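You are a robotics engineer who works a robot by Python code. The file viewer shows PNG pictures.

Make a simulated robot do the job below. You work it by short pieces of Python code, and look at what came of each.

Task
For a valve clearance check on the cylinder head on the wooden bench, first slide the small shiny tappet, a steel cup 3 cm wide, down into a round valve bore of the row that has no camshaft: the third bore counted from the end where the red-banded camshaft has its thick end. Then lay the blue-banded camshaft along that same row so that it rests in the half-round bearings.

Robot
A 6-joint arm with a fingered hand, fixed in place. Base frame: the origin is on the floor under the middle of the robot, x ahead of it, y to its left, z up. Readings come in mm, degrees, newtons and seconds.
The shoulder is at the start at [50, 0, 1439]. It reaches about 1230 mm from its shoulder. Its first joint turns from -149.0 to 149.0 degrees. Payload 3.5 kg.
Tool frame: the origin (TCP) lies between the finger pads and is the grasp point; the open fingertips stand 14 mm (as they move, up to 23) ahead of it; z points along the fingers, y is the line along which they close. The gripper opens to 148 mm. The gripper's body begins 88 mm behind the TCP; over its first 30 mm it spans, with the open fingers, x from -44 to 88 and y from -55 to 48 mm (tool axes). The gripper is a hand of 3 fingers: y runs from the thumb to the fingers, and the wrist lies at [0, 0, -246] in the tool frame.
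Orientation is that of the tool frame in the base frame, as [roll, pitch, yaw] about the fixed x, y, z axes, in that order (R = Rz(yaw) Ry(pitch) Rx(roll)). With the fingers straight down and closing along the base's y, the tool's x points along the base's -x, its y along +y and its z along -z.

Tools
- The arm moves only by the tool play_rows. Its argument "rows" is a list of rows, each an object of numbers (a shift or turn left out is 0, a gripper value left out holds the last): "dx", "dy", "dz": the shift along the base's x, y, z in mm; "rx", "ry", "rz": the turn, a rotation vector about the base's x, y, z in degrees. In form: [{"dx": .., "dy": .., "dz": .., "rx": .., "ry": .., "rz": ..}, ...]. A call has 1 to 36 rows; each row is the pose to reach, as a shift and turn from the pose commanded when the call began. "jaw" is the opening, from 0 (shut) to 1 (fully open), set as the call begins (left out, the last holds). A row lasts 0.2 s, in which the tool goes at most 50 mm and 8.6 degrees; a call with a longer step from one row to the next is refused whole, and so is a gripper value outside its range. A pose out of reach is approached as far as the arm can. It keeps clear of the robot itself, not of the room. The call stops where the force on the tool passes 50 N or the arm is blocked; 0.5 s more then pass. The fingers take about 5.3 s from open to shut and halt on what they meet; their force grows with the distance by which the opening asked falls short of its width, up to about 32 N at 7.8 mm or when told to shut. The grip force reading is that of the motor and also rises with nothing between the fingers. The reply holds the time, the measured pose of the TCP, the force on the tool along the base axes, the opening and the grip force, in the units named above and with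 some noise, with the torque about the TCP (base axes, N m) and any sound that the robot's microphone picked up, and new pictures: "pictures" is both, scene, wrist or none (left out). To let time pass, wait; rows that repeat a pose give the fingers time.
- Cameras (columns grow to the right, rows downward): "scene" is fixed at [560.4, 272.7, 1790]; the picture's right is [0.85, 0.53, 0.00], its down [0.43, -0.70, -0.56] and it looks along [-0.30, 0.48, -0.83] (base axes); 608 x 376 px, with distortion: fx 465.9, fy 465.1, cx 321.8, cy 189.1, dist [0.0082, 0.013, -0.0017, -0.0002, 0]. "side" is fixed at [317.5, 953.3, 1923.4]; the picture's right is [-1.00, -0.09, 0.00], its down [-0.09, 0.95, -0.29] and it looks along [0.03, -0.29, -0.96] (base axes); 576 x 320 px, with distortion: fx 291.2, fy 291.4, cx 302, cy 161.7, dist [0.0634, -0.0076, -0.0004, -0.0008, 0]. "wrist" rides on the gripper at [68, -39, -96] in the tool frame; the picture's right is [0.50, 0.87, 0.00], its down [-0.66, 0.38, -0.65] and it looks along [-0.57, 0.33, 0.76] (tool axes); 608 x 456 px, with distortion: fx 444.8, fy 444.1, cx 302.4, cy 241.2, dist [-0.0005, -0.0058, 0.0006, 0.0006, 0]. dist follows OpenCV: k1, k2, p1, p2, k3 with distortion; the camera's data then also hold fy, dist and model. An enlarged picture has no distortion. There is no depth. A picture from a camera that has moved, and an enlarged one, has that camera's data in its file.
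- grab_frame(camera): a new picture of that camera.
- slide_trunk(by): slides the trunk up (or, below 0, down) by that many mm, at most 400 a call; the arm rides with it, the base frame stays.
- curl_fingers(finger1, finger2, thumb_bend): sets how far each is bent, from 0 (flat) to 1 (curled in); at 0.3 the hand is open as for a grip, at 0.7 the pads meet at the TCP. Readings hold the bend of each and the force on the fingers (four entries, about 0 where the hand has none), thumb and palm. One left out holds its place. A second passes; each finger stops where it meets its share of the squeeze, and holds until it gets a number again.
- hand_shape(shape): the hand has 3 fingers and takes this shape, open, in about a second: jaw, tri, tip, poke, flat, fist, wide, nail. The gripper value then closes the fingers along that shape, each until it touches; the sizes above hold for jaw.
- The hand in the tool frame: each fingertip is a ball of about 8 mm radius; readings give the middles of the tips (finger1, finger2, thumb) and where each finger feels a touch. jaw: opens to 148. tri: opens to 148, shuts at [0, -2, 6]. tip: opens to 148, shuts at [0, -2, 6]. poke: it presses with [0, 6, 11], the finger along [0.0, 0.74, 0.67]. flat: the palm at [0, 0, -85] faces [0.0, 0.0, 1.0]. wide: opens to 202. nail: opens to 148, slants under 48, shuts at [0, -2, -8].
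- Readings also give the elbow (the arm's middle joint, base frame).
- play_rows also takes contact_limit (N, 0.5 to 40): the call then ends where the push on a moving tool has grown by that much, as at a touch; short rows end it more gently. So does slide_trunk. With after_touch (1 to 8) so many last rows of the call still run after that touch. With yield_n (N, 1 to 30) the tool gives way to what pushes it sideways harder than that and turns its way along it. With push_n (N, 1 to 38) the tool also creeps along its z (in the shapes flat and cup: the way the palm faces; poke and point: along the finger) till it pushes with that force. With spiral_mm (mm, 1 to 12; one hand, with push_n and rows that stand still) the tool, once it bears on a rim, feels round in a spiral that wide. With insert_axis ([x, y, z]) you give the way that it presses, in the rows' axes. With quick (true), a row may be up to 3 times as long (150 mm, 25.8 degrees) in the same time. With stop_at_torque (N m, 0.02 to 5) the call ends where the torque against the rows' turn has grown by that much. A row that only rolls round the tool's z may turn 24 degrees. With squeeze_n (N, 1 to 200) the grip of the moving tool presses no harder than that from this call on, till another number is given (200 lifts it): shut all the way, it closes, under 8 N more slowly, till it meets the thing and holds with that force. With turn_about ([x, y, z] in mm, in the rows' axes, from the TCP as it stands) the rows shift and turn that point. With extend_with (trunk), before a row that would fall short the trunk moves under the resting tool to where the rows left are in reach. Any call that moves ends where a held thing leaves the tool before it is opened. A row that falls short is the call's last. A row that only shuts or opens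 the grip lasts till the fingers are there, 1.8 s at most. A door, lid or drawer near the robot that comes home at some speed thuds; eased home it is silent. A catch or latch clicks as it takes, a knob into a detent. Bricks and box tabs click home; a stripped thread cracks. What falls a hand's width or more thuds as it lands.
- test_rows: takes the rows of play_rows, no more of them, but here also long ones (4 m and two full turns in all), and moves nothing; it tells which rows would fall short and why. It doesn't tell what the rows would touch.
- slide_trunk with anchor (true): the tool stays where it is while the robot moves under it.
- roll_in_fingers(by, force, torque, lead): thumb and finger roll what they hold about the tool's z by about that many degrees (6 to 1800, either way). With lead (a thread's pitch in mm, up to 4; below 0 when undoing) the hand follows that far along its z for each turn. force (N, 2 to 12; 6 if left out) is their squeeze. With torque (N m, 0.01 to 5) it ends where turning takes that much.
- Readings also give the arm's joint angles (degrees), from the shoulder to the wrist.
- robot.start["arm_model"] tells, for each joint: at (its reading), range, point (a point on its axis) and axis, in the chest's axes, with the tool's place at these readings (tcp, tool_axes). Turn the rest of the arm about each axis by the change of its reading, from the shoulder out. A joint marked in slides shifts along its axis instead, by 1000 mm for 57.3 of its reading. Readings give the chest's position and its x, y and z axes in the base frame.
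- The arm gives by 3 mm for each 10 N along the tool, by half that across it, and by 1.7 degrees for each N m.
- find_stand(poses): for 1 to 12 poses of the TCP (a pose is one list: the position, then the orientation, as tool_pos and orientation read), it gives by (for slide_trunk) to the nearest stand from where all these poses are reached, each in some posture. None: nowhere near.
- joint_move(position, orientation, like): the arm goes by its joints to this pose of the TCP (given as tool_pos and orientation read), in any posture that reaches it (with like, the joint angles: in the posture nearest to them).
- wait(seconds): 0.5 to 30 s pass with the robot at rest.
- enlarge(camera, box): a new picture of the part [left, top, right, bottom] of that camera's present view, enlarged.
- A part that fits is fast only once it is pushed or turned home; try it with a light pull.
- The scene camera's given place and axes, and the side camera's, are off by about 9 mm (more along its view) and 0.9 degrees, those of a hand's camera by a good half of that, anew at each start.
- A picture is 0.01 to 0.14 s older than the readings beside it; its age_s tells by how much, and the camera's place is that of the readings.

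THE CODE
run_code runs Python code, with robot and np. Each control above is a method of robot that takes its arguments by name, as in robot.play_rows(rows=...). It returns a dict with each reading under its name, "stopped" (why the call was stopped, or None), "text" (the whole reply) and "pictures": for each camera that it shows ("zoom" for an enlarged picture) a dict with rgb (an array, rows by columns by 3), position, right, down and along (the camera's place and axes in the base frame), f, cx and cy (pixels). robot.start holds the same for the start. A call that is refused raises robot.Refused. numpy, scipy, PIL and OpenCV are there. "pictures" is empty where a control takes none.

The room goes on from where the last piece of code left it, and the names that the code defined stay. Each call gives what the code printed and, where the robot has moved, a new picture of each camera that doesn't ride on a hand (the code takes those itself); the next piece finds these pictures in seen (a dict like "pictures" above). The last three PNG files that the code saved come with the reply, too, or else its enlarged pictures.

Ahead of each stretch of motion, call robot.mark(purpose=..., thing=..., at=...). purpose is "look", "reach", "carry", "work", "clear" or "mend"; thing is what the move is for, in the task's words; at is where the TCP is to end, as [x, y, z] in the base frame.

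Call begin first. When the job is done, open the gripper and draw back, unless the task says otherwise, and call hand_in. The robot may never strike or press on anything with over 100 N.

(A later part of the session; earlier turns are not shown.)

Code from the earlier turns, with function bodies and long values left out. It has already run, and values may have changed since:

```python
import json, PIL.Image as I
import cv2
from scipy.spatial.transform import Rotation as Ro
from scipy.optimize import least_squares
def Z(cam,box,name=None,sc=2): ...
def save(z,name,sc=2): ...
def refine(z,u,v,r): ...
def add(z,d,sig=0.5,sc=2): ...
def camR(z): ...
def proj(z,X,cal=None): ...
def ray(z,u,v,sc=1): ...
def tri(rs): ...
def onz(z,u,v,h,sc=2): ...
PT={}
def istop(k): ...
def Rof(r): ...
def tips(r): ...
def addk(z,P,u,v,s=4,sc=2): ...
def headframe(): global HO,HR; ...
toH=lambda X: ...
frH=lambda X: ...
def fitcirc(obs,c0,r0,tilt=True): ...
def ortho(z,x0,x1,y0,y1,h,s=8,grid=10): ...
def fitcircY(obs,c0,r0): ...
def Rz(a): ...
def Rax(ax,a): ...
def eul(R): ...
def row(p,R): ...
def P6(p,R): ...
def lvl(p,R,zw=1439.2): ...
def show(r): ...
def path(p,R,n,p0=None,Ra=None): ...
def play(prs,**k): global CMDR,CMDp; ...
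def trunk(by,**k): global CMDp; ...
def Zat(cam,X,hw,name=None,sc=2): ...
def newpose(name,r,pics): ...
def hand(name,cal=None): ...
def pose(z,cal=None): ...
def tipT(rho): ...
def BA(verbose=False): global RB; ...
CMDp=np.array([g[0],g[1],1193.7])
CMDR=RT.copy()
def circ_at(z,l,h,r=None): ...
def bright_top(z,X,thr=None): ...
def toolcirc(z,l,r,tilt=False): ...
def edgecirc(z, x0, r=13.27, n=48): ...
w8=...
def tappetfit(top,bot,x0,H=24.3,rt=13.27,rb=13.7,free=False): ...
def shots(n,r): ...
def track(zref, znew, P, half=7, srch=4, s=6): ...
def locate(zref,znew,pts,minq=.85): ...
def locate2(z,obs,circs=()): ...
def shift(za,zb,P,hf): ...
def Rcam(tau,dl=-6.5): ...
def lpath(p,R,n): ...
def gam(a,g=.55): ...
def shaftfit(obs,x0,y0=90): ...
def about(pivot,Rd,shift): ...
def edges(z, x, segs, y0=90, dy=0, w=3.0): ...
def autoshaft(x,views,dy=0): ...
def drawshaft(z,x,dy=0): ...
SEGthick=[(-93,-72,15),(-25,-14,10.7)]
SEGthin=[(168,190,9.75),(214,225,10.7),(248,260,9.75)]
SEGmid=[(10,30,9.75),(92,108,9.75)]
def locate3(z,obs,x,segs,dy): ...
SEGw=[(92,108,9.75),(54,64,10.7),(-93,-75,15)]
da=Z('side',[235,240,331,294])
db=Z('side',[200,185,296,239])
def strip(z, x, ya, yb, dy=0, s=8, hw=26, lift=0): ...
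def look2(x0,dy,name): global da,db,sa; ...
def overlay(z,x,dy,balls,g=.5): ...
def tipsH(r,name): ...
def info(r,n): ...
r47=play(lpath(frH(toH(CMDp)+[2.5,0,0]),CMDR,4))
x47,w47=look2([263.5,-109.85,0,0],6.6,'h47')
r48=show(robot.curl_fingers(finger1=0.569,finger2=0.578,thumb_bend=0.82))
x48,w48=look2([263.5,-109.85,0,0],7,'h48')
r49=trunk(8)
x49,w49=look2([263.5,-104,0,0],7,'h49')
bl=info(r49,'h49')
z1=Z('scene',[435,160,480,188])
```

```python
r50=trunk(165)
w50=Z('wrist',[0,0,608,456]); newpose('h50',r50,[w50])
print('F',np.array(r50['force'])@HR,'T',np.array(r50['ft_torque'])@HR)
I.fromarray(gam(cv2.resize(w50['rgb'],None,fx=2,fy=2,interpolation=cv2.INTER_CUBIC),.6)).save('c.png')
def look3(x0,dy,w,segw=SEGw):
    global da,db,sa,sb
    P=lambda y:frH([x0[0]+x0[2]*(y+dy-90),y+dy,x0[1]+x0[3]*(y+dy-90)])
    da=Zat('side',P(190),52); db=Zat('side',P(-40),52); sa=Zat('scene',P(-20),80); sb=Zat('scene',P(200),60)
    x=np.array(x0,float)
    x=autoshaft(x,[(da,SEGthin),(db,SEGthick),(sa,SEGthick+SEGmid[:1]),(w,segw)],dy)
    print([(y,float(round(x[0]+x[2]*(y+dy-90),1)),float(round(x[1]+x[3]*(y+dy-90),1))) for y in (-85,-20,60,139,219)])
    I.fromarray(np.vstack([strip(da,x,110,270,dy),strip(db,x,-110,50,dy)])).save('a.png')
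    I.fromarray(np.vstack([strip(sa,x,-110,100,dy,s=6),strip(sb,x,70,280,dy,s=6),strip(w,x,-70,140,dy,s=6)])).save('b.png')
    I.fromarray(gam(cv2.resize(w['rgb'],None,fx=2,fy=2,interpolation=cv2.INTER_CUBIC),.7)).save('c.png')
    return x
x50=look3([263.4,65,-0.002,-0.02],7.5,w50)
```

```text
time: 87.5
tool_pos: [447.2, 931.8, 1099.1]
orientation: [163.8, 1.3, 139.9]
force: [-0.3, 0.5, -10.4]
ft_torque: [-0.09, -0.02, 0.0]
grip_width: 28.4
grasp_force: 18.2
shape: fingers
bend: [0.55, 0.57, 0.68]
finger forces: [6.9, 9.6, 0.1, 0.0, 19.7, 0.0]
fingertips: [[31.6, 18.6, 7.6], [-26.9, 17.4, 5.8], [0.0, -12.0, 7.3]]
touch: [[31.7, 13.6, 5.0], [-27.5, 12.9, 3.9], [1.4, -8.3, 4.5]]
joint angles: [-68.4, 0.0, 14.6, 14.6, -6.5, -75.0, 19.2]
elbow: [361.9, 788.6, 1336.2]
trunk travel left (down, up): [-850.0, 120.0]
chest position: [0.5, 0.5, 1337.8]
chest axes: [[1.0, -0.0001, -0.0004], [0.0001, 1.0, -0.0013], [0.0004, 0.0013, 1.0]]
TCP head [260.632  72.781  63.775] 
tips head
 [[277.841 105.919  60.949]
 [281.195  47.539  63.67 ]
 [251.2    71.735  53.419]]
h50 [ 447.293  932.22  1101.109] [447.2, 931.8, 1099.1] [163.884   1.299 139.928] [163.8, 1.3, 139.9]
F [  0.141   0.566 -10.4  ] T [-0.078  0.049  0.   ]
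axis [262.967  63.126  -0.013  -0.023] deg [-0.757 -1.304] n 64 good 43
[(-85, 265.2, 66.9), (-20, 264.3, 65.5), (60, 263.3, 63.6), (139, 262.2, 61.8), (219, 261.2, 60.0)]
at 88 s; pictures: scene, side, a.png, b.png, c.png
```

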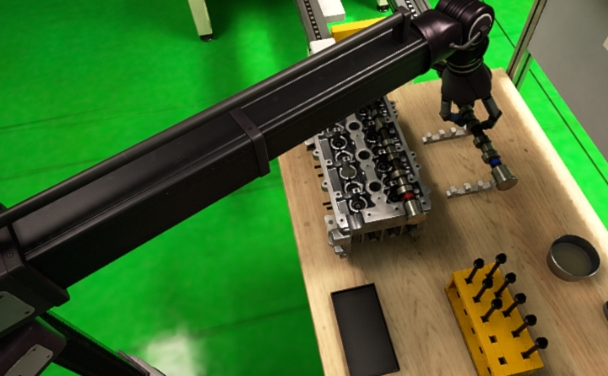

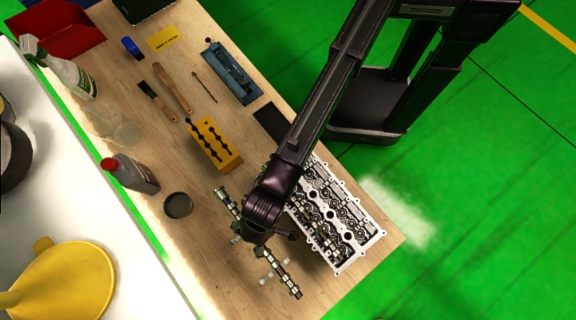

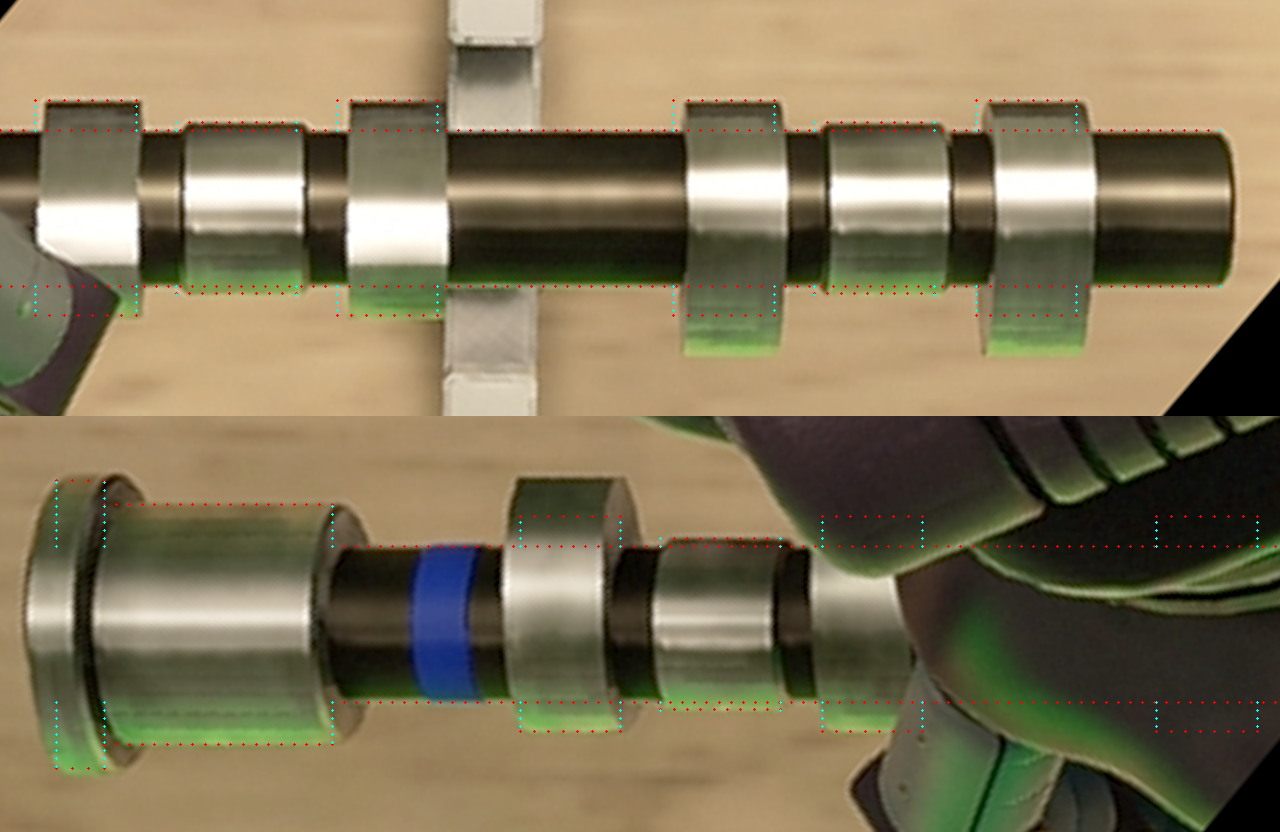

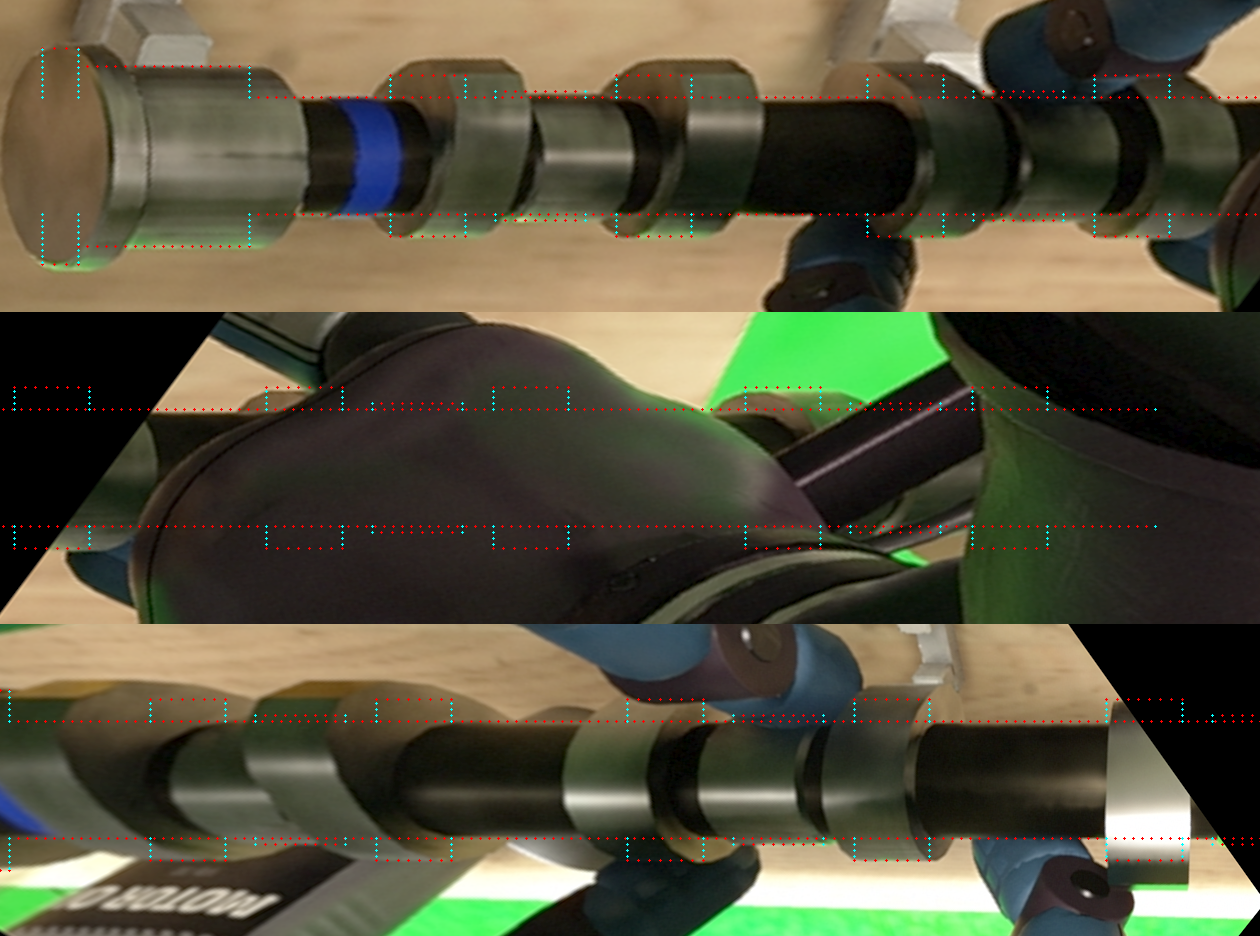

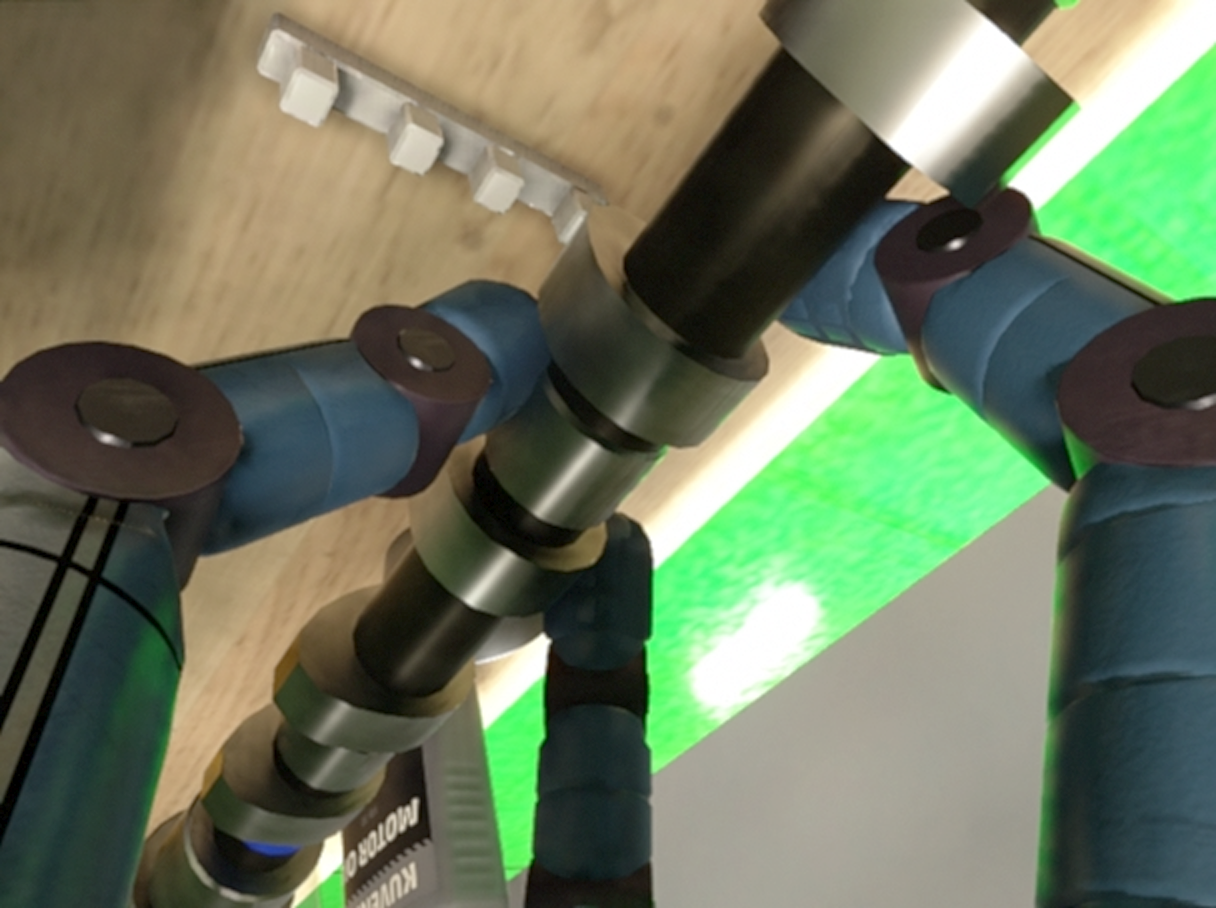

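```python
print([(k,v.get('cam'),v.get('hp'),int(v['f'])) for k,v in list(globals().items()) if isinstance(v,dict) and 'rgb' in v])
print({k:toH(v).round(1).tolist() for k,v in PT.items()})
sh1=Z('scene',[310,140,420,208]); sh2=Z('side',[290,165,370,225])
I.fromarray(gam(ortho(sh1,-40,100,10,170,0,6),.7)).save('a.png')
I.fromarray(gam(ortho(sh2,-40,100,10,170,0,6),.7)).save('b.png')
I.fromarray(gam(ortho(w8,-40,100,10,170,0,6),.7)).save('c.png')
```

```text
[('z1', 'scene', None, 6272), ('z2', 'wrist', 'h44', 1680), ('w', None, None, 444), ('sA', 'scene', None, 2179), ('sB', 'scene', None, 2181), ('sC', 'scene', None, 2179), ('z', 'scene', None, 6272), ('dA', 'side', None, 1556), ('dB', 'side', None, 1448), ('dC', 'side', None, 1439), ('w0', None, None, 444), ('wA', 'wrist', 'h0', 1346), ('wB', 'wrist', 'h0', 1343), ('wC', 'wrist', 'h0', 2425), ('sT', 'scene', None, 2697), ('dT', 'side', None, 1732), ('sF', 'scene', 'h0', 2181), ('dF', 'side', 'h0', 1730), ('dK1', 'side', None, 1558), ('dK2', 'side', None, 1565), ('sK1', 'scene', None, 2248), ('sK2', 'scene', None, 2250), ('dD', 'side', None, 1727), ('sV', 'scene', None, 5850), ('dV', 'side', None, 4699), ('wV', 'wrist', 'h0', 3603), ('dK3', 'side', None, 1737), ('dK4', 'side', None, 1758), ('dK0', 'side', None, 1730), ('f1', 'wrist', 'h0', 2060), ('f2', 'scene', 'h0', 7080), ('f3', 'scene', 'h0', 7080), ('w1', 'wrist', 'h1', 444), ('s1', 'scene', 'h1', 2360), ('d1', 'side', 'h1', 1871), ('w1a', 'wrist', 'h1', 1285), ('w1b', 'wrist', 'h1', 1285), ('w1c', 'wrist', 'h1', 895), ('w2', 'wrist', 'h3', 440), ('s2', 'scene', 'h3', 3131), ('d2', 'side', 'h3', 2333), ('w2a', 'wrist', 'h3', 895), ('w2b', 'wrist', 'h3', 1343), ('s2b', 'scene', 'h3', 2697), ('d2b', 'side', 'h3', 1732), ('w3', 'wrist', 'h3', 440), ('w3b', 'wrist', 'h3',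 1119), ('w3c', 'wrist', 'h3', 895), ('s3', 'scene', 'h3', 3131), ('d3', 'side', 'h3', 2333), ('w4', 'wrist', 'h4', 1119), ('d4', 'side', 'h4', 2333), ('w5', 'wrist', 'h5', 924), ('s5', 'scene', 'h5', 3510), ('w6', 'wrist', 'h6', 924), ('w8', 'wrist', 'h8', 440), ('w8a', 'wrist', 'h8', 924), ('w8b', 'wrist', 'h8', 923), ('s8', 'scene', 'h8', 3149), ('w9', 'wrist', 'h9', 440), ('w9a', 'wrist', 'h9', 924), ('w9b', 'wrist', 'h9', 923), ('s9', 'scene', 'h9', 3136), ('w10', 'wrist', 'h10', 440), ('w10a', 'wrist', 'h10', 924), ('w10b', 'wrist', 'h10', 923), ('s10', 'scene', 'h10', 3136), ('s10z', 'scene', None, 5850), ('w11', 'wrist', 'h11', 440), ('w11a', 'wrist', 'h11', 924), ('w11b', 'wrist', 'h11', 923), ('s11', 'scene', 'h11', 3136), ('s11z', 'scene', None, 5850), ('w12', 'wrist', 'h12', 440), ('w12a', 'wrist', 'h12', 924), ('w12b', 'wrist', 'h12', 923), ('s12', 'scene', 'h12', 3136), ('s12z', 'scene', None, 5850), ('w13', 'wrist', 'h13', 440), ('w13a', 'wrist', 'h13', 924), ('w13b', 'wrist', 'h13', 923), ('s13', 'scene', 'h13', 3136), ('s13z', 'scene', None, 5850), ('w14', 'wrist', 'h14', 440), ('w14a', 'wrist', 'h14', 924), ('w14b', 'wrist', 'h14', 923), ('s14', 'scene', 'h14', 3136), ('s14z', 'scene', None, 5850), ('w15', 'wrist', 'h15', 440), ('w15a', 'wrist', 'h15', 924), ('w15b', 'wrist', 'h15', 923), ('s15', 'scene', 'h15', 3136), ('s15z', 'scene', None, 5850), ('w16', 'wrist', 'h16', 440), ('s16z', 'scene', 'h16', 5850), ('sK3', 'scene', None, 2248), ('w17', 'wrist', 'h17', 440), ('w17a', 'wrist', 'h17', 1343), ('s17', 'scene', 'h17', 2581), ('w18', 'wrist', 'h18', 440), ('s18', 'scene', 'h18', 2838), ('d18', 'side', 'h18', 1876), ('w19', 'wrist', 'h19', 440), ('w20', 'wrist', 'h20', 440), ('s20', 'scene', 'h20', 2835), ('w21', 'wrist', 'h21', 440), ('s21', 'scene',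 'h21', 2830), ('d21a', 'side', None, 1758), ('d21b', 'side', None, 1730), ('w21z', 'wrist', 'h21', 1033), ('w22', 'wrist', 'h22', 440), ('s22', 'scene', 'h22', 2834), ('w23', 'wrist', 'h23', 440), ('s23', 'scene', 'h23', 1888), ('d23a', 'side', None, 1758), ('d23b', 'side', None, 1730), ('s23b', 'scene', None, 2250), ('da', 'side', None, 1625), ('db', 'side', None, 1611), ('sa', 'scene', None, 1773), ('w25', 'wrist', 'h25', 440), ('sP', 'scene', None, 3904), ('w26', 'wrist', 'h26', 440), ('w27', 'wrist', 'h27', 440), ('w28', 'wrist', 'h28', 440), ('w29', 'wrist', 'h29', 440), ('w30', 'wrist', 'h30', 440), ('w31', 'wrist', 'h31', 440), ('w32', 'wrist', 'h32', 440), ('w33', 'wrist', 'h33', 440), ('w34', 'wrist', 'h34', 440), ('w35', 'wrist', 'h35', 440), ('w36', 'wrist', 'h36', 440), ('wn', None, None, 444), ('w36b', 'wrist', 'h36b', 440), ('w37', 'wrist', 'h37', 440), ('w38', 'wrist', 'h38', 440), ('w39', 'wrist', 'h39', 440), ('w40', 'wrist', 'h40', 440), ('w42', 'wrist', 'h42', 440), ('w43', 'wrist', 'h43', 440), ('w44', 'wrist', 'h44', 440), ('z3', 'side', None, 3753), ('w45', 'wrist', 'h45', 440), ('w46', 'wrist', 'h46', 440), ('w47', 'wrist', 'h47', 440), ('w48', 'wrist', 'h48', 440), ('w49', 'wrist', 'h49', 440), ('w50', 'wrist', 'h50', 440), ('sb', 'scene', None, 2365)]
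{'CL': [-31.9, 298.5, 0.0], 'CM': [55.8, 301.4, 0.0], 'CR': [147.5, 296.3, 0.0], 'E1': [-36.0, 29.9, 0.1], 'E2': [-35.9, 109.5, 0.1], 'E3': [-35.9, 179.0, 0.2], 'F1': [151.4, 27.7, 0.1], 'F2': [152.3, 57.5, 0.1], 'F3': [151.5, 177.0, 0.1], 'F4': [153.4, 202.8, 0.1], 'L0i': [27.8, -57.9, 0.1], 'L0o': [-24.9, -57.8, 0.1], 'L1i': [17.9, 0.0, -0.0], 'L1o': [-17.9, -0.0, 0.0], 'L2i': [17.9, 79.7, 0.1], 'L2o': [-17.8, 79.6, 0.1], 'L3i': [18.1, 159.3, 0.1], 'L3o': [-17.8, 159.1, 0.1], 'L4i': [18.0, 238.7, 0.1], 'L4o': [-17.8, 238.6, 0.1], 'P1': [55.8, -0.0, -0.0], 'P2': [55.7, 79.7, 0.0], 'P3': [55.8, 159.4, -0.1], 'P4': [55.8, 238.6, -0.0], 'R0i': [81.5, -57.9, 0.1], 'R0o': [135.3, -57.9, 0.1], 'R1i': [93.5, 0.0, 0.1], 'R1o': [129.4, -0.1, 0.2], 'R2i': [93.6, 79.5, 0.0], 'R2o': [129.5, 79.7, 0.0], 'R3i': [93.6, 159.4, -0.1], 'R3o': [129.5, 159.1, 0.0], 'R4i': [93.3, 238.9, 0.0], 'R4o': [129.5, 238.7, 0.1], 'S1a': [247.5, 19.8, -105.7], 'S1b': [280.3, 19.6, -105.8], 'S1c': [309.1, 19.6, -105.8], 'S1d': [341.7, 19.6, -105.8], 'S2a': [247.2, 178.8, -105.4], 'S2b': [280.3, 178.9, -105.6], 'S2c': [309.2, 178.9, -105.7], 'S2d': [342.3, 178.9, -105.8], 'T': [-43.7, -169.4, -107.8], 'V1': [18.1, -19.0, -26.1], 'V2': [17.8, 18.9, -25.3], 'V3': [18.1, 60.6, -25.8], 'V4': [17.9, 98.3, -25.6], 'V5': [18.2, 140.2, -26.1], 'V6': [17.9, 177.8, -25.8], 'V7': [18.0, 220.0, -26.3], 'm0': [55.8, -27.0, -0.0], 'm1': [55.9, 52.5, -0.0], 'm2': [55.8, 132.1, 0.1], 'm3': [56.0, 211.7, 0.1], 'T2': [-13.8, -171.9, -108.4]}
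at 88 s; pictures: a.png, b.png, c.png
```

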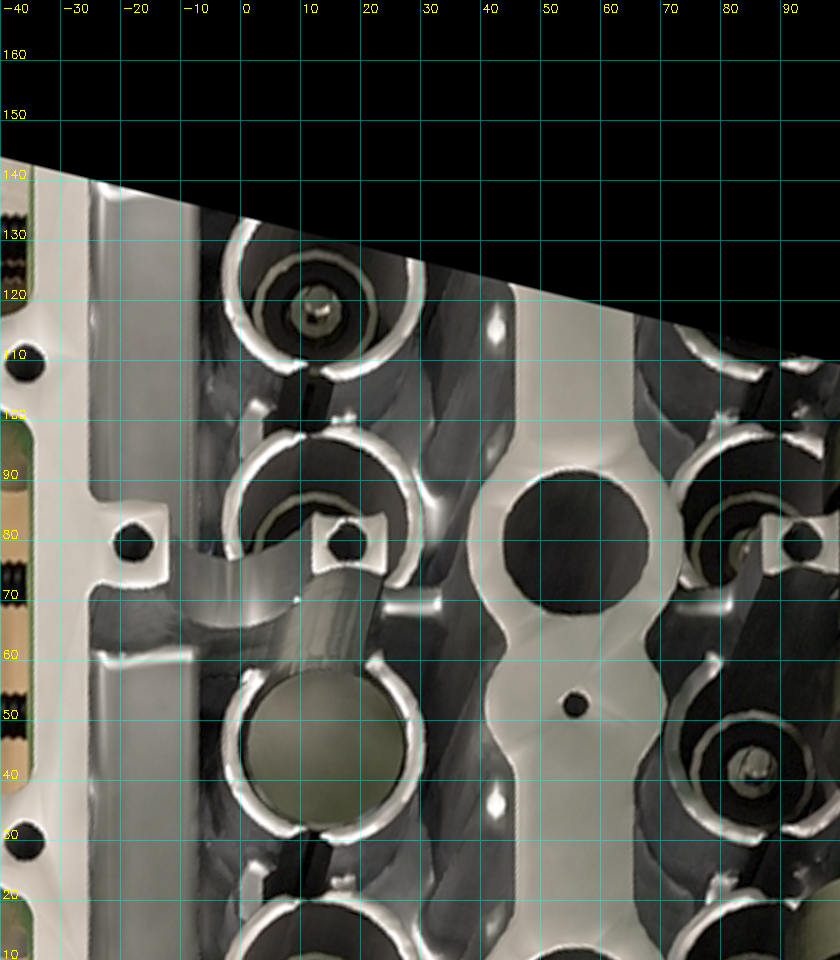

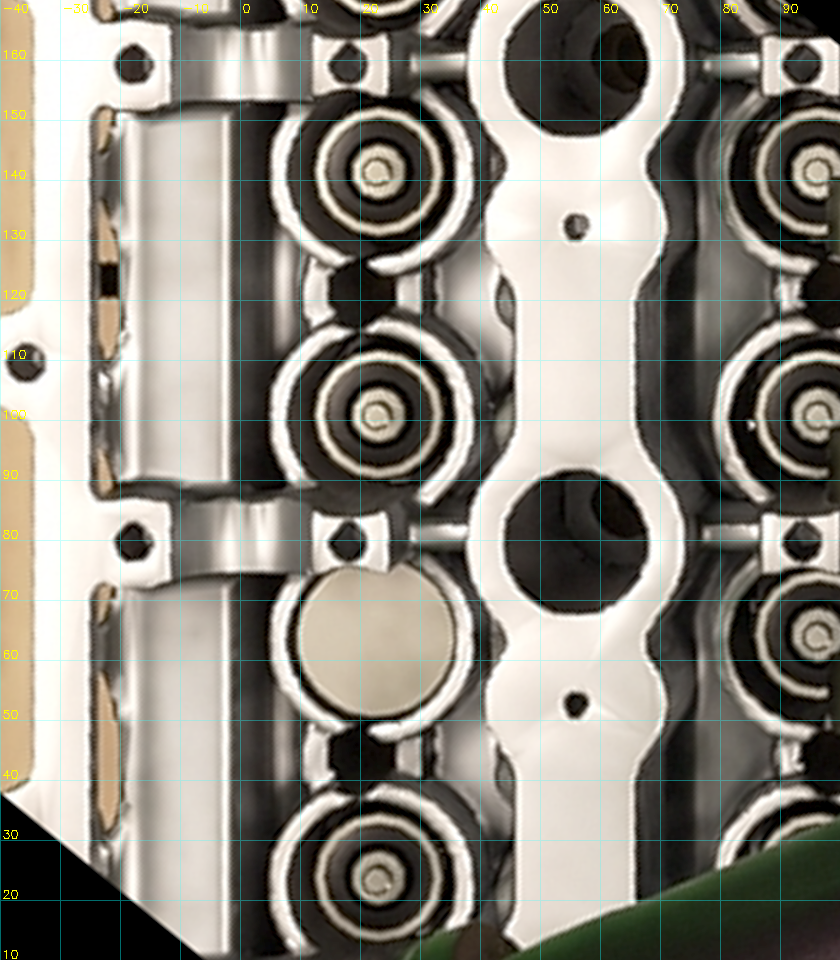

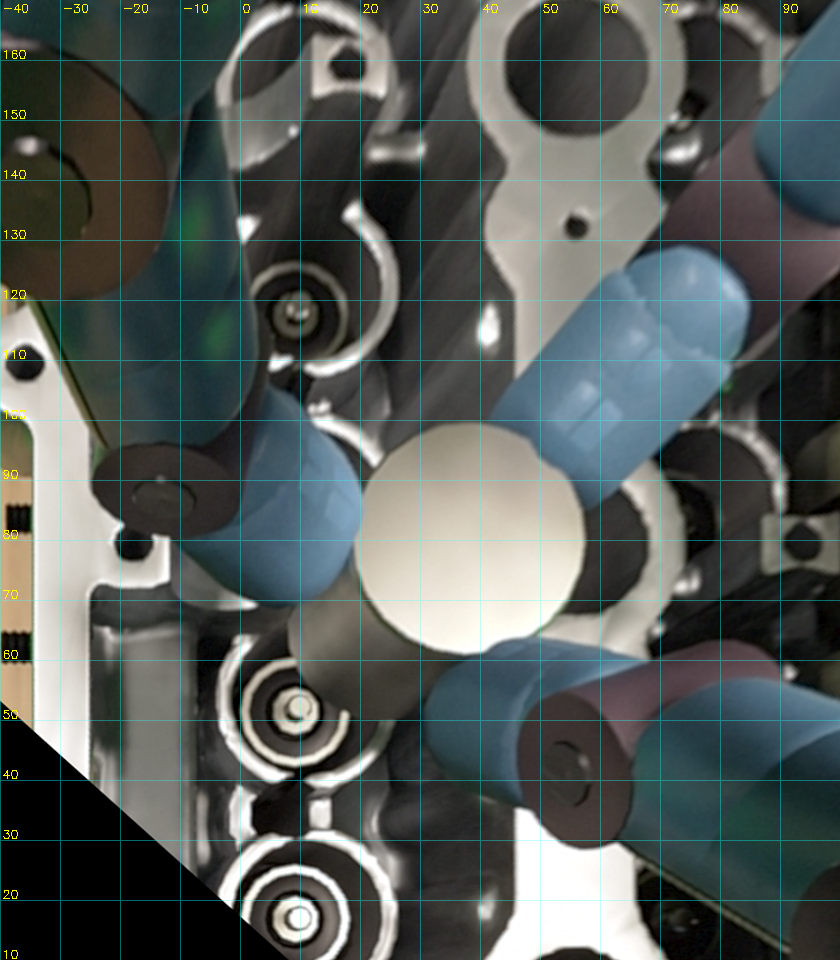

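```python
p49,R49=hand('h49')
def pj(z,T): return proj(z,p49+R49@np.array(T,float))*2+.5
U=np.array([[.866,.5,0],[-.866,.5,0],[0,-1,0]]); TT=np.array([[-.5,.866,0],[.5,.866,0],[1,0,0]])
J=lambda i,rho,zz,h:U[i]*rho+TT[i]*h+[0,0,zz]
s=least_squares(lambda q:np.r_[pj(w49,J(2,q[0],q[1],q[2]))-[427,349],pj(z1,J(2,q[0],q[1],-q[2]))-[207,316]],[25,-10,9]);print('thumb dist',s.x,s.fun)
s=least_squares(lambda q:np.r_[pj(w49,J(0,q[0]+1.5,q[1]+1,-q[2]))-[948,232],pj(z1,J(1,q[0],q[1],-q[2]))-[895,453]],[45,-10,9]);print('finger dist',s.x,s.fun)
s=least_squares(lambda q:np.r_[pj(w49,J(0,q[0],q[1],-q[2]))-[1192,373],pj(z1,J(1,q[0],q[1],-q[2]))-[968,310]],[55,-40,9]);print('finger mid',s.x,s.fun)
for h in (8,10):
    s=least_squares(lambda q:pj(w49,J(2,q[0],q[1],h))-[125,413],[45,-30]);print('thumb mid',h,s.x)
print(robot.start['arm_model'])
```

```text
thumb dist [ 24.144 -15.745  11.259] [-2.362 -6.553  1.9   -5.26 ]
finger dist [47.747 -6.691  5.498] [-0.36  -1.945  0.29  -1.503]
finger mid [ 57.222 -41.143   7.645] [ 0.124 -1.326 -0.106 -1.472]
thumb mid 8 [ 44.545 -37.878]
thumb mid 10 [ 44.092 -39.905]
{'at': [-78.23, 0.0, 4.29, 4.29, 0.0, -90.0, -11.78], 'range': [[-147.0, 147.0], [0.0, 0.0], [0.0, 16.0], [0.0, 16.0], [-164.0, 164.0], [-115.0, 115.0], [-172.0, 172.0]], 'point': [[50.1, -0.2, -109.9], [50.1, -0.2, 0.1], [130.7, 386.4, 0.1], [150.0, 479.2, 0.1], [150.0, 479.2, 0.1], [170.4, 577.1, 0.1], [170.4, 577.2, -64.9]], 'axis': [[-0.0001, 0.0001, -1.0], [0.0, 0.0, 0.0], [0.2041, 0.979, 0.0001], [0.2041, 0.979, 0.0001], [0.2041, 0.979, 0.0001], [0.979, -0.2041, -0.0001], [0.0, 0.0001, -1.0]], 'slides': [False, False, True, True, False, False, False], 'tcp': [170.4, 577.2, -245.5], 'tool_axes': [[-1.0, -0.0001, 0.0], [-0.0001, 1.0, 0.0001], [0.0, 0.0001, -1.0]]}
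at 88 s; pictures: none, as the robot has not moved
```

```python
def fpts(i,rho):
    b=J(i,rho,6.3,0);d=J(i,rho+12.7,-10.5,0);m=J(i,44.5+(rho-12)*.59,-38-(rho-12)*.13,0)
    t=np.linspace(0,1,8)[:,None]
    return np.vstack([b+(d-b)*t,d+(m-d)*t]),np.r_[np.linspace(8,9,8),np.linspace(9,11,8)]
def sd_head(P):
    x,y,z=P.T;o={}
    def ext(d2,top): return np.where(d2>0,np.hypot(d2,np.maximum(z-top,0)),np.maximum(z-top,d2))
    box=lambda x0,x1,y0,y1:np.where((x>x0)&(x<x1)&(y>y0)&(y<y1),-np.minimum(np.minimum(x-x0,x1-x),np.minimum(y-y0,y1-y)),np.hypot(np.maximum(0,np.maximum(x0-x,x-x1)),np.maximum(0,np.maximum(y0-y,y-y1))))
    o['spine']=ext(np.min([box(46,66,-50,300)]+[np.hypot(x-55.8,y-c)-r for c,r in((52.5,15),(132.1,15),(0,18),(79.7,18),(159.4,18))],0),0)
    o['pillar']=ext(np.min([box(12,24.5,c-4.5,c+4.5) for c in (0,79.6,159.2)],0),0)
    o['outer']=ext(np.min([box(-35,-25.3,-70,300)]+[box(-26,-12,c-7,c+7) for c in (0,79.6,159.2)],0),0)
    o['floor']=z+21
    o['red']=np.hypot(x-111.5,z+1.3)-19.5
    return o
# the shaft in the tool frame
ax=np.array([-0.012,1,-0.025]);ax/=np.linalg.norm(ax)
cH=np.array([263.45,72,-99.2]); J2H=cH+ax*(59.7+7.7-72)
J2T=R49.T@(frH(J2H)-p49); axT=R49.T@HR@ax; print(J2T,axT)
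def Rplace(tau,axT):
    R=Rcam(tau,5); a=R@axT; v=np.cross(a,HR[:,1]); return Ro.from_rotvec(v/np.linalg.norm(v)*np.arcsin(np.linalg.norm(v))).as_matrix()@R
def clear(p,R,rhos):
    out=[]
    for i,rho in enumerate(rhos):
        P,r=fpts(i,rho);PH=toH(p+P@R.T);o=sd_head(PH)
        out.append('BAT'[i]+str(PH[0].round(1))+' '+' '.join('%s %.1f'%(k,(v-r).min()) for k,v in o.items() if (v-r).min()<12))
    return '\n    '.join(out)
for tau in (15,20,25,28):
    R=Rplace(tau,axT)
    for z0,rh in ((4,(35,33,12)),(4,(43,41,25))):
        p=frH([-1,78,z0])-R@J2T; print(tau,z0,rh,'wrist r',np.hypot(*(p-245.5*R[:,2]-[50,0,0])[:2]).round(),'\n   ',clear(p,R,rh))
```

```text
[-4.795  1.918  1.517] [0.997 0.07  0.019]
15 4 (35, 33, 12) wrist r 833.0 
    B[ 10.6 114.2  -3.3] floor 9.7
    A[13.3 55.4 -5.2] spine 10.5 pillar 11.7 floor 7.8
    T[-16.   81.9   3.1] outer -4.9
15 4 (43, 41, 25) wrist r 833.0 
    B[ 14.  121.4  -4.1] spine 11.2 floor 8.9
    A[17.6 48.8 -6.5] spine 8.5 floor 6.5
    T[-28.5  81.    6.5] outer -1.5
20 4 (35, 33, 12) wrist r 852.0 
    B[  9.9 114.2  -4.3] floor 8.7
    A[12.5 55.4 -6.4] spine 9.1 pillar 11.7 floor 6.6
    T[-16.   81.9   4.4] outer -3.6
20 4 (43, 41, 25) wrist r 852.0 
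    B[ 13.2 121.4  -5.4] spine 9.7 floor 7.6
    A[16.6 48.8 -8.1] spine 7.3 floor 4.9
    T[-28.2  81.    8.9] outer 0.9
25 4 (35, 33, 12) wrist r 869.0 
    B[  9.1 114.2  -5.2] spine 11.7 floor 7.8
    A[11.5 55.4 -7.6] spine 7.5 pillar 11.7 floor 5.4
    T[-15.9  81.9   5.7] outer -2.3
25 4 (43, 41, 25) wrist r 869.0 
    B[ 12.4 121.4  -6.6] spine 8.1 floor 6.4
    A[15.5 48.8 -9.6] spine 6.0 floor 3.4
    T[-27.6  81.   11.2] outer 3.2
28 4 (35, 33, 12) wrist r 880.0 
    B[  8.6 114.2  -5.8] spine 10.3 floor 7.2
    A[10.9 55.4 -8.2] spine 6.3 pillar 11.7 floor 4.8
    T[-15.8  81.9   6.5] outer -1.5
28 4 (43, 41, 25) wrist r 880.0 
    B[ 11.8 121.4  -7.3] spine 7.0 floor 5.7
    A[ 14.8  48.8 -10.4] spine 4.8 floor 2.6
    T[-27.2  81.   12.6] outer 4.6
at 88 s; pictures: none, as the robot has not moved
```

```python
Rp=Rplace(26,axT); pp=frH([-1,78,80])-Rp@J2T
prs=lpath(pp,Rp,15)
print(eul(Rp),toH(prs[-1][0]),min(toH(p)[2] for p,_ in prs))
t=robot.test_rows(rows=[row(p,R) for p,R in prs]); print(t['text'])
print('cmd-actual rot',Ro.from_matrix(CMDR@hand('h50')[1].T).as_rotvec(degrees=True)@HR)
```

```text
[-154.123   -2.741  138.129] [-2.318 82.619 78.968] 54.15773458202966
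every row is in reach
fingertips at the last pose, as now bent (base frame): [[238.0, 781.0, 1101.0], [282.0, 743.0, 1100.0], [244.0, 740.0, 1113.0]]
cmd-actual rot [-0.15   0.208  0.071]
at 88 s; pictures: scene, side
```

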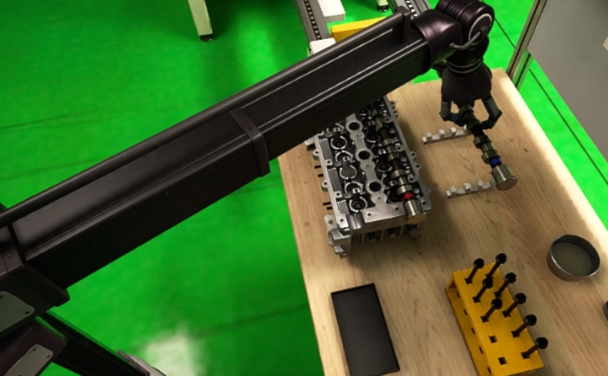

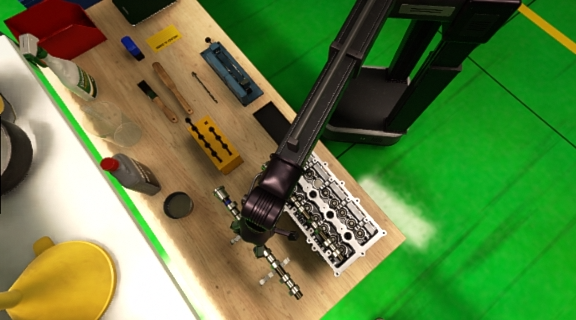

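```python
robot.mark(purpose='carry',thing='blue-banded camshaft',at=[float(v) for v in frH([-2,82.5,5])])
r51=play(prs)
w51=Z('wrist',[0,0,608,456]); newpose('h51',r51,[w51])
print('F',np.array(r51['force'])@HR,'T',np.array(r51['ft_torque'])@HR)
def guess(n):
    p,R=hand(n);c=toH(p+R@J2T);a=(R@axT)@HR;a=a/a[1];c90=c+a*(90-c[1]);return [c90[0],c90[2],a[0],a[2]],c[1]-59.7
g,dy=guess('h51');print(g,dy)
x51=look3(g,dy,w51)
```

```text
time: 91.4
tool_pos: [253.6, 750.7, 1115.6]
orientation: [-154.3, -2.6, 138.2]
force: [-0.6, -0.2, -10.5]
ft_torque: [-0.1, 0.03, -0.03]
grip_width: 28.3
grasp_force: 18.9
shape: fingers
bend: [0.55, 0.56, 0.68]
finger forces: [9.3, 11.1, 0.0, 0.1, 16.0, 0.0]
fingertips: [[29.4, 21.9, 5.2], [-27.9, 20.1, 5.4], [-0.3, -10.2, 6.5]]
touch: [[31.7, 16.6, 2.9], [-26.6, 15.2, 4.1], [0.5, -5.0, 3.5]]
joint angles: [-71.0, 0.0, 12.3, 12.3, 13.1, -112.4, 24.8]
elbow: [299.9, 727.5, 1339.2]
joints allow a turn about the tool's z of: [140.0, -190.0]
trunk travel left (down, up): [-850.0, 120.0]
chest position: [0.2, 0.0, 1338.1]
chest axes: [[1.0, 0.0, -0.0002], [0.0, 1.0, -0.0009], [0.0002, 0.0009, 1.0]]
TCP head [-4.323 81.576 80.275] 
tips head
 [[ 11.448 112.521  67.44 ]
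 [ 12.948  55.247  65.441]
 [-16.3    80.67   78.829]]
h51 [ 254.856  750.593 1117.293] [253.6, 750.7, 1115.6] [-154.371   -2.872  138.137] [-154.3, -2.6, 138.2]
F [ -0.566   0.283 -10.5  ] T [-0.05   0.092 -0.03 ]
[np.float64(-2.593671875065379), np.float64(78.69802680371319), np.float64(-0.000514465397406173), np.float64(0.00010694567041904747)] 16.776074867026708
axis [ 0.408 78.304  0.033  0.005] deg [1.912 0.312] n 65 good 35
[(-85, -4.9, 77.4), (-20, -2.7, 77.8), (60, -0.0, 78.2), (139, 2.6, 78.7), (219, 5.3, 79.1)]
at 91 s; pictures: scene, side, a.png, b.png, c.png
```

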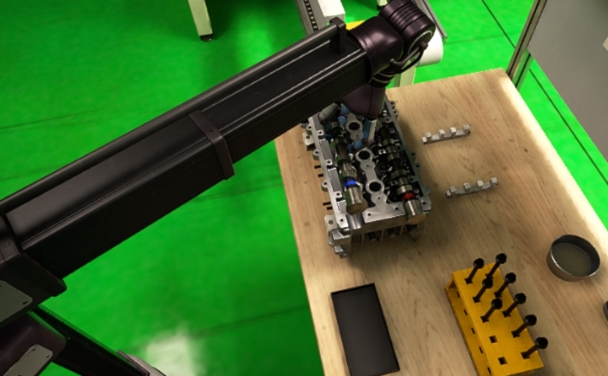

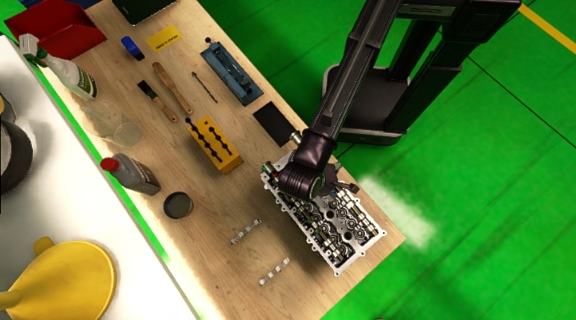

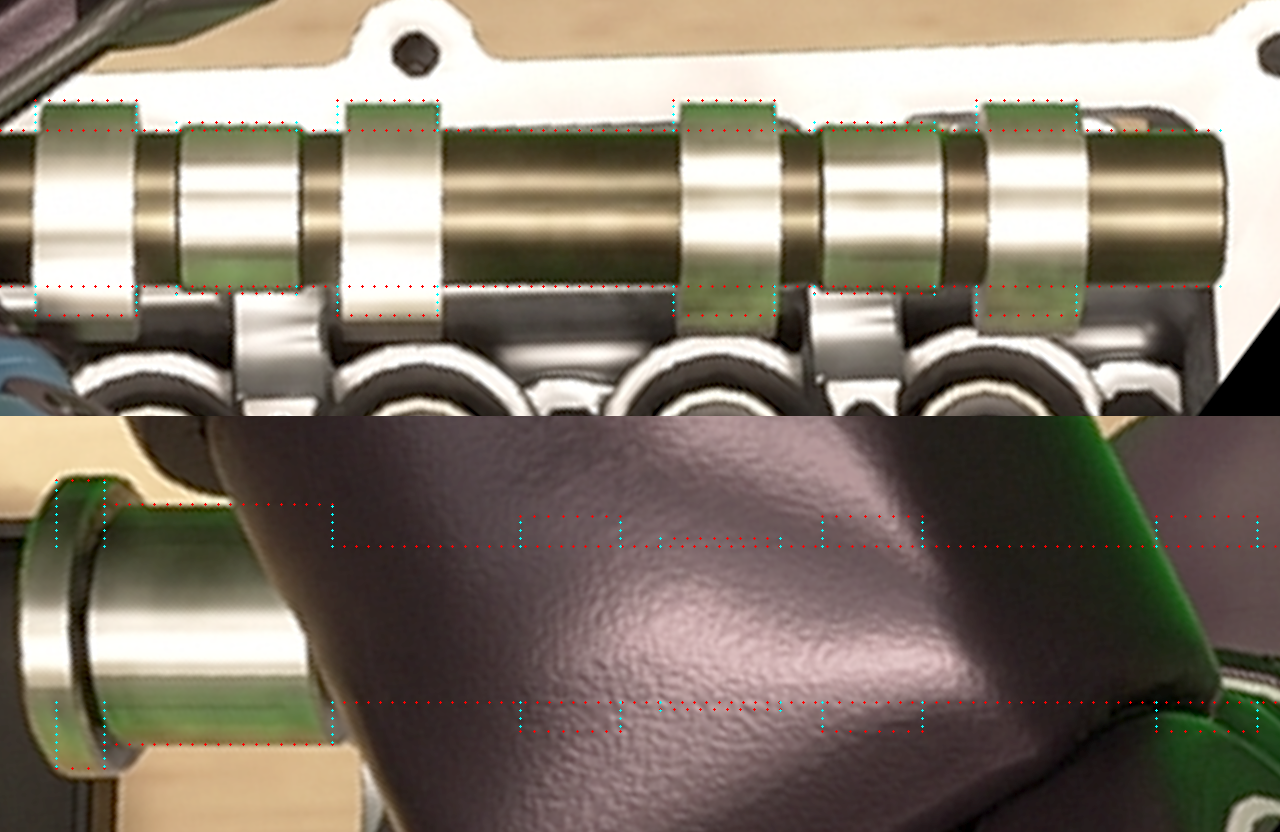

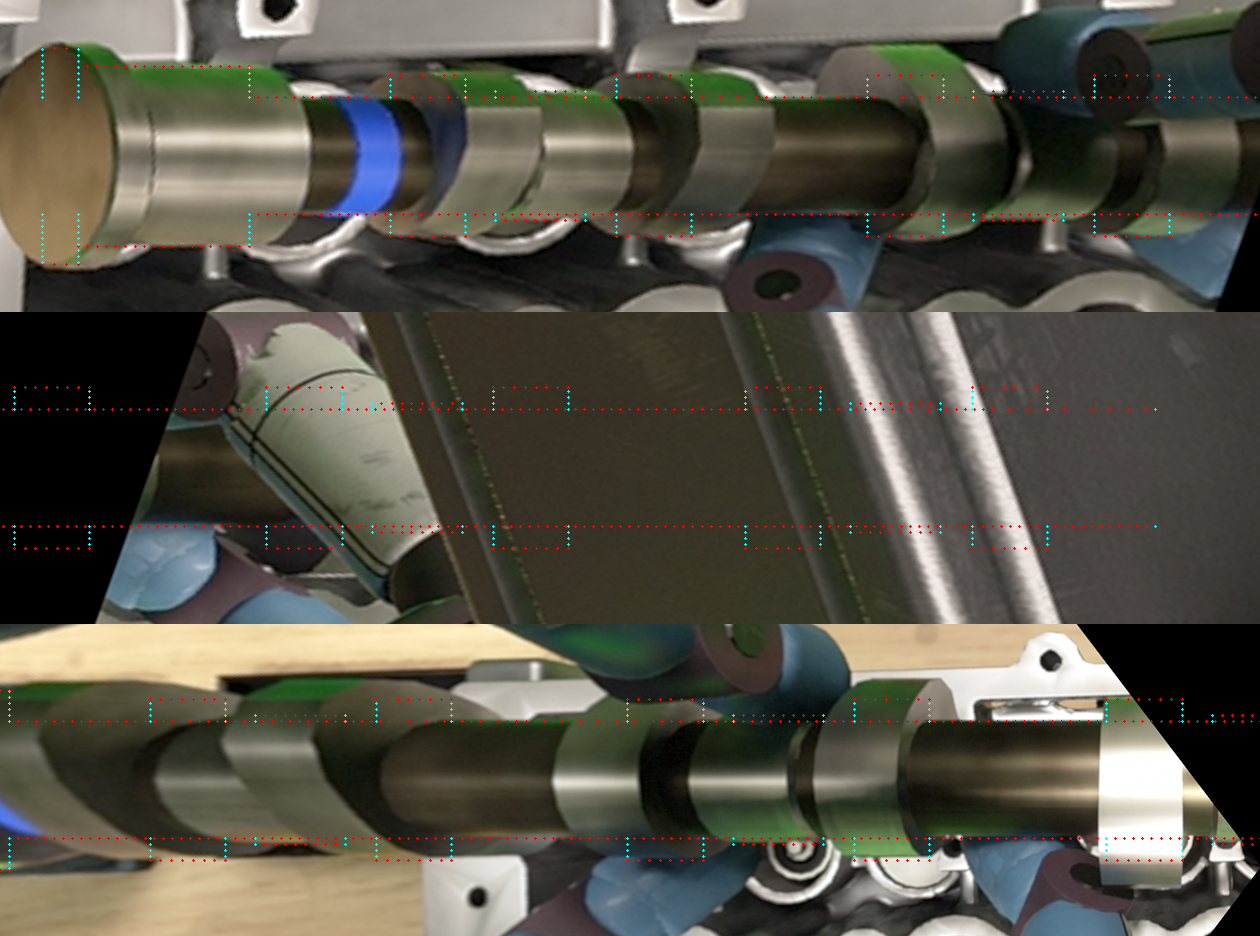

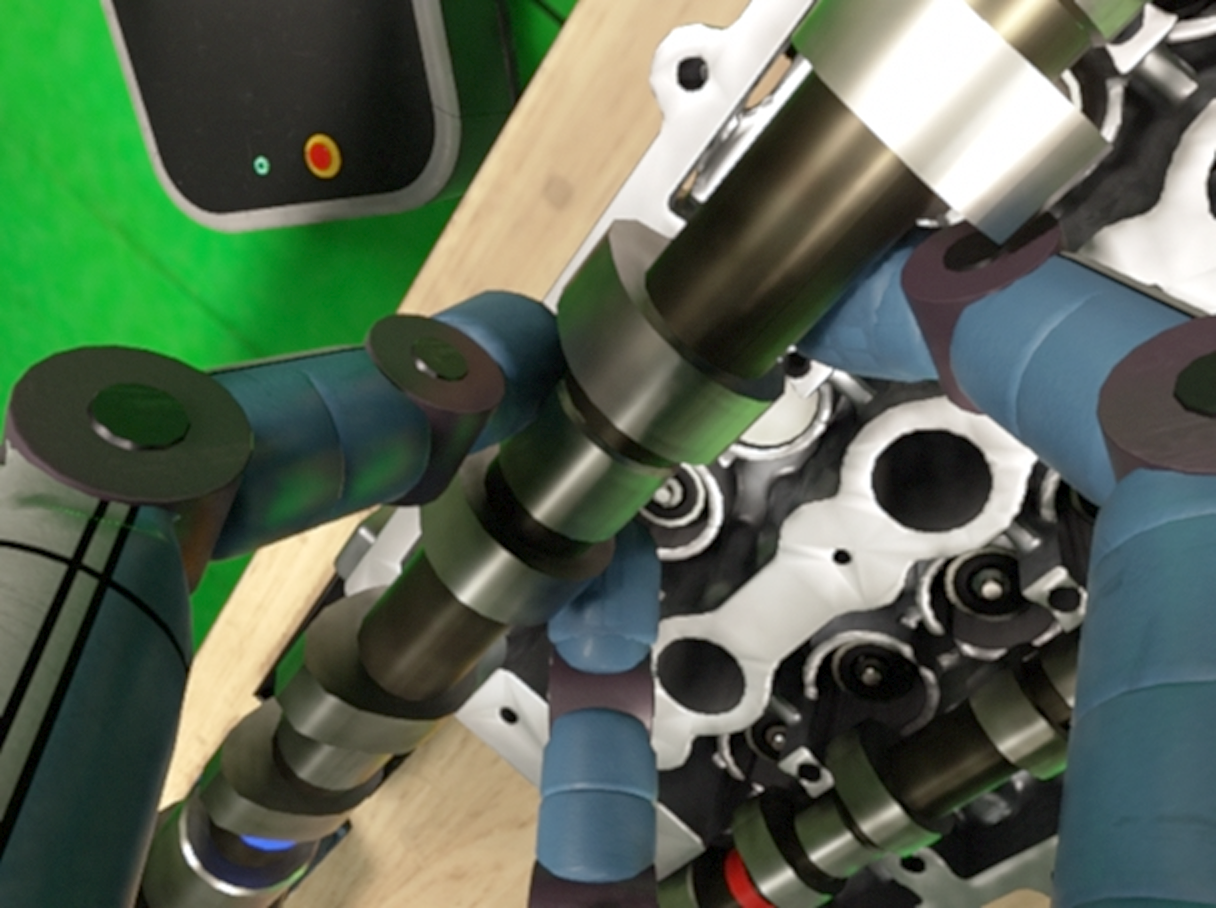

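```python
def blob(z,P,rad=3.0,uv=None):
    # centre (2x pixels) of a dark bolt hole near its predicted place
    c=proj(z,P) if uv is None else (np.array(uv)+.5)/2-.5
    rp=rad*z['f']/np.linalg.norm(P-pose(z)[0]); g=cv2.cvtColor(z['rgb'],cv2.COLOR_RGB2GRAY).astype(float)
    Y,X=np.mgrid[:g.shape[0],:g.shape[1]]
    for it in range(6):
        m=np.hypot(X-c[0],Y-c[1])<rp*1.45; lo,hi=np.percentile(g[m],[10,85]); w=np.clip((hi-g)/(hi-lo)*1.6-.3,0,1)*m
        c=np.array([(w*X).sum(),(w*Y).sum()])/w.sum()
    return c*2+.5
ob=[(w51,PT[k],blob(w51,PT[k],r,uv),.3) for k,r,uv in [('E2',3.2,(692,74)),('m1',2,(842,556)),('L0i',3,(510,715)),('R2i',3,(1066,598))]]
print([o[2] for o in ob]); locate2(w51,ob)
for z,ks in ((da,('E3','L4i')),(sa,('L0o','L1o','L2o','m0','m1'))):
    for k in ks:
        try:
            uv=blob(z,PT[k],2 if k[0]=='m' else 3); p,d=ray(z,*uv,2); p=toH(p);d=d@HR; print(z['cam'],k,(p-d*p[2]/d[2]-toH(PT[k])).round(2))
        except Exception as e: print(k,e)
SEGthin2=[(108,112,9.75),(134,145,10.7),(168,190,9.75),(214,225,10.7),(248,260,9.75)]
x51=autoshaft(x51,[(da,SEGthin2[1:]),(db,[(-93,-86,15)]),(sa,SEGthick+SEGmid[:1]+[(-64,-52,9.75)]),(w51,SEGw)],17.3)
xa=autoshaft(x51,[(da,SEGthin2[1:]),(db,[(-93,-86,15)]),(sa,SEGthick+SEGmid[:1]+[(-64,-52,9.75)])],17.3)
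import time
ims=[]
for i in range(4):
    r=robot.grab_frame(camera='wrist'); ims.append(r['pictures']['wrist']['rgb'].astype(float)); print(r.get('time'),np.abs(cv2.blur(ims[-1]-ims[0],(5,5))).max()); time.sleep(.2)
```

```text
[array([691.934,  73.163]), array([841.945, 556.8  ]), array([509.234, 715.379]), array([1063.796,  598.609])]
[-0.1  0.  -0.4 -0.3  0.1 -0.4  0.4  0.5 -0.2  0.4  0.3  0.5  0.2 -0.3]
hand [-3.719 81.72  81.518] [-154.364   -2.785  138.144]
side E3 [ 0.26  0.22 -0.16]
side L4i [ 0.1   0.17 -0.12]
scene L0o [ 5.49  6.46 -0.12]
scene L1o [-0.02 -0.25 -0.03]
scene L2o [-0.21 -0.36 -0.12]
scene m0 [ 0.01 -0.35  0.01]
scene m1 [ 0.02 -0.32  0.  ]
axis [ 0.478 78.731  0.034  0.009] deg [1.961 0.529] n 71 good 47
axis [ 0.515 78.535  0.034  0.011] deg [1.94  0.617] n 54 good 34
None 0.0
None 10.8
None 15.120000000000001
None 10.48
at 91 s; pictures: none, as the robot has not moved
```

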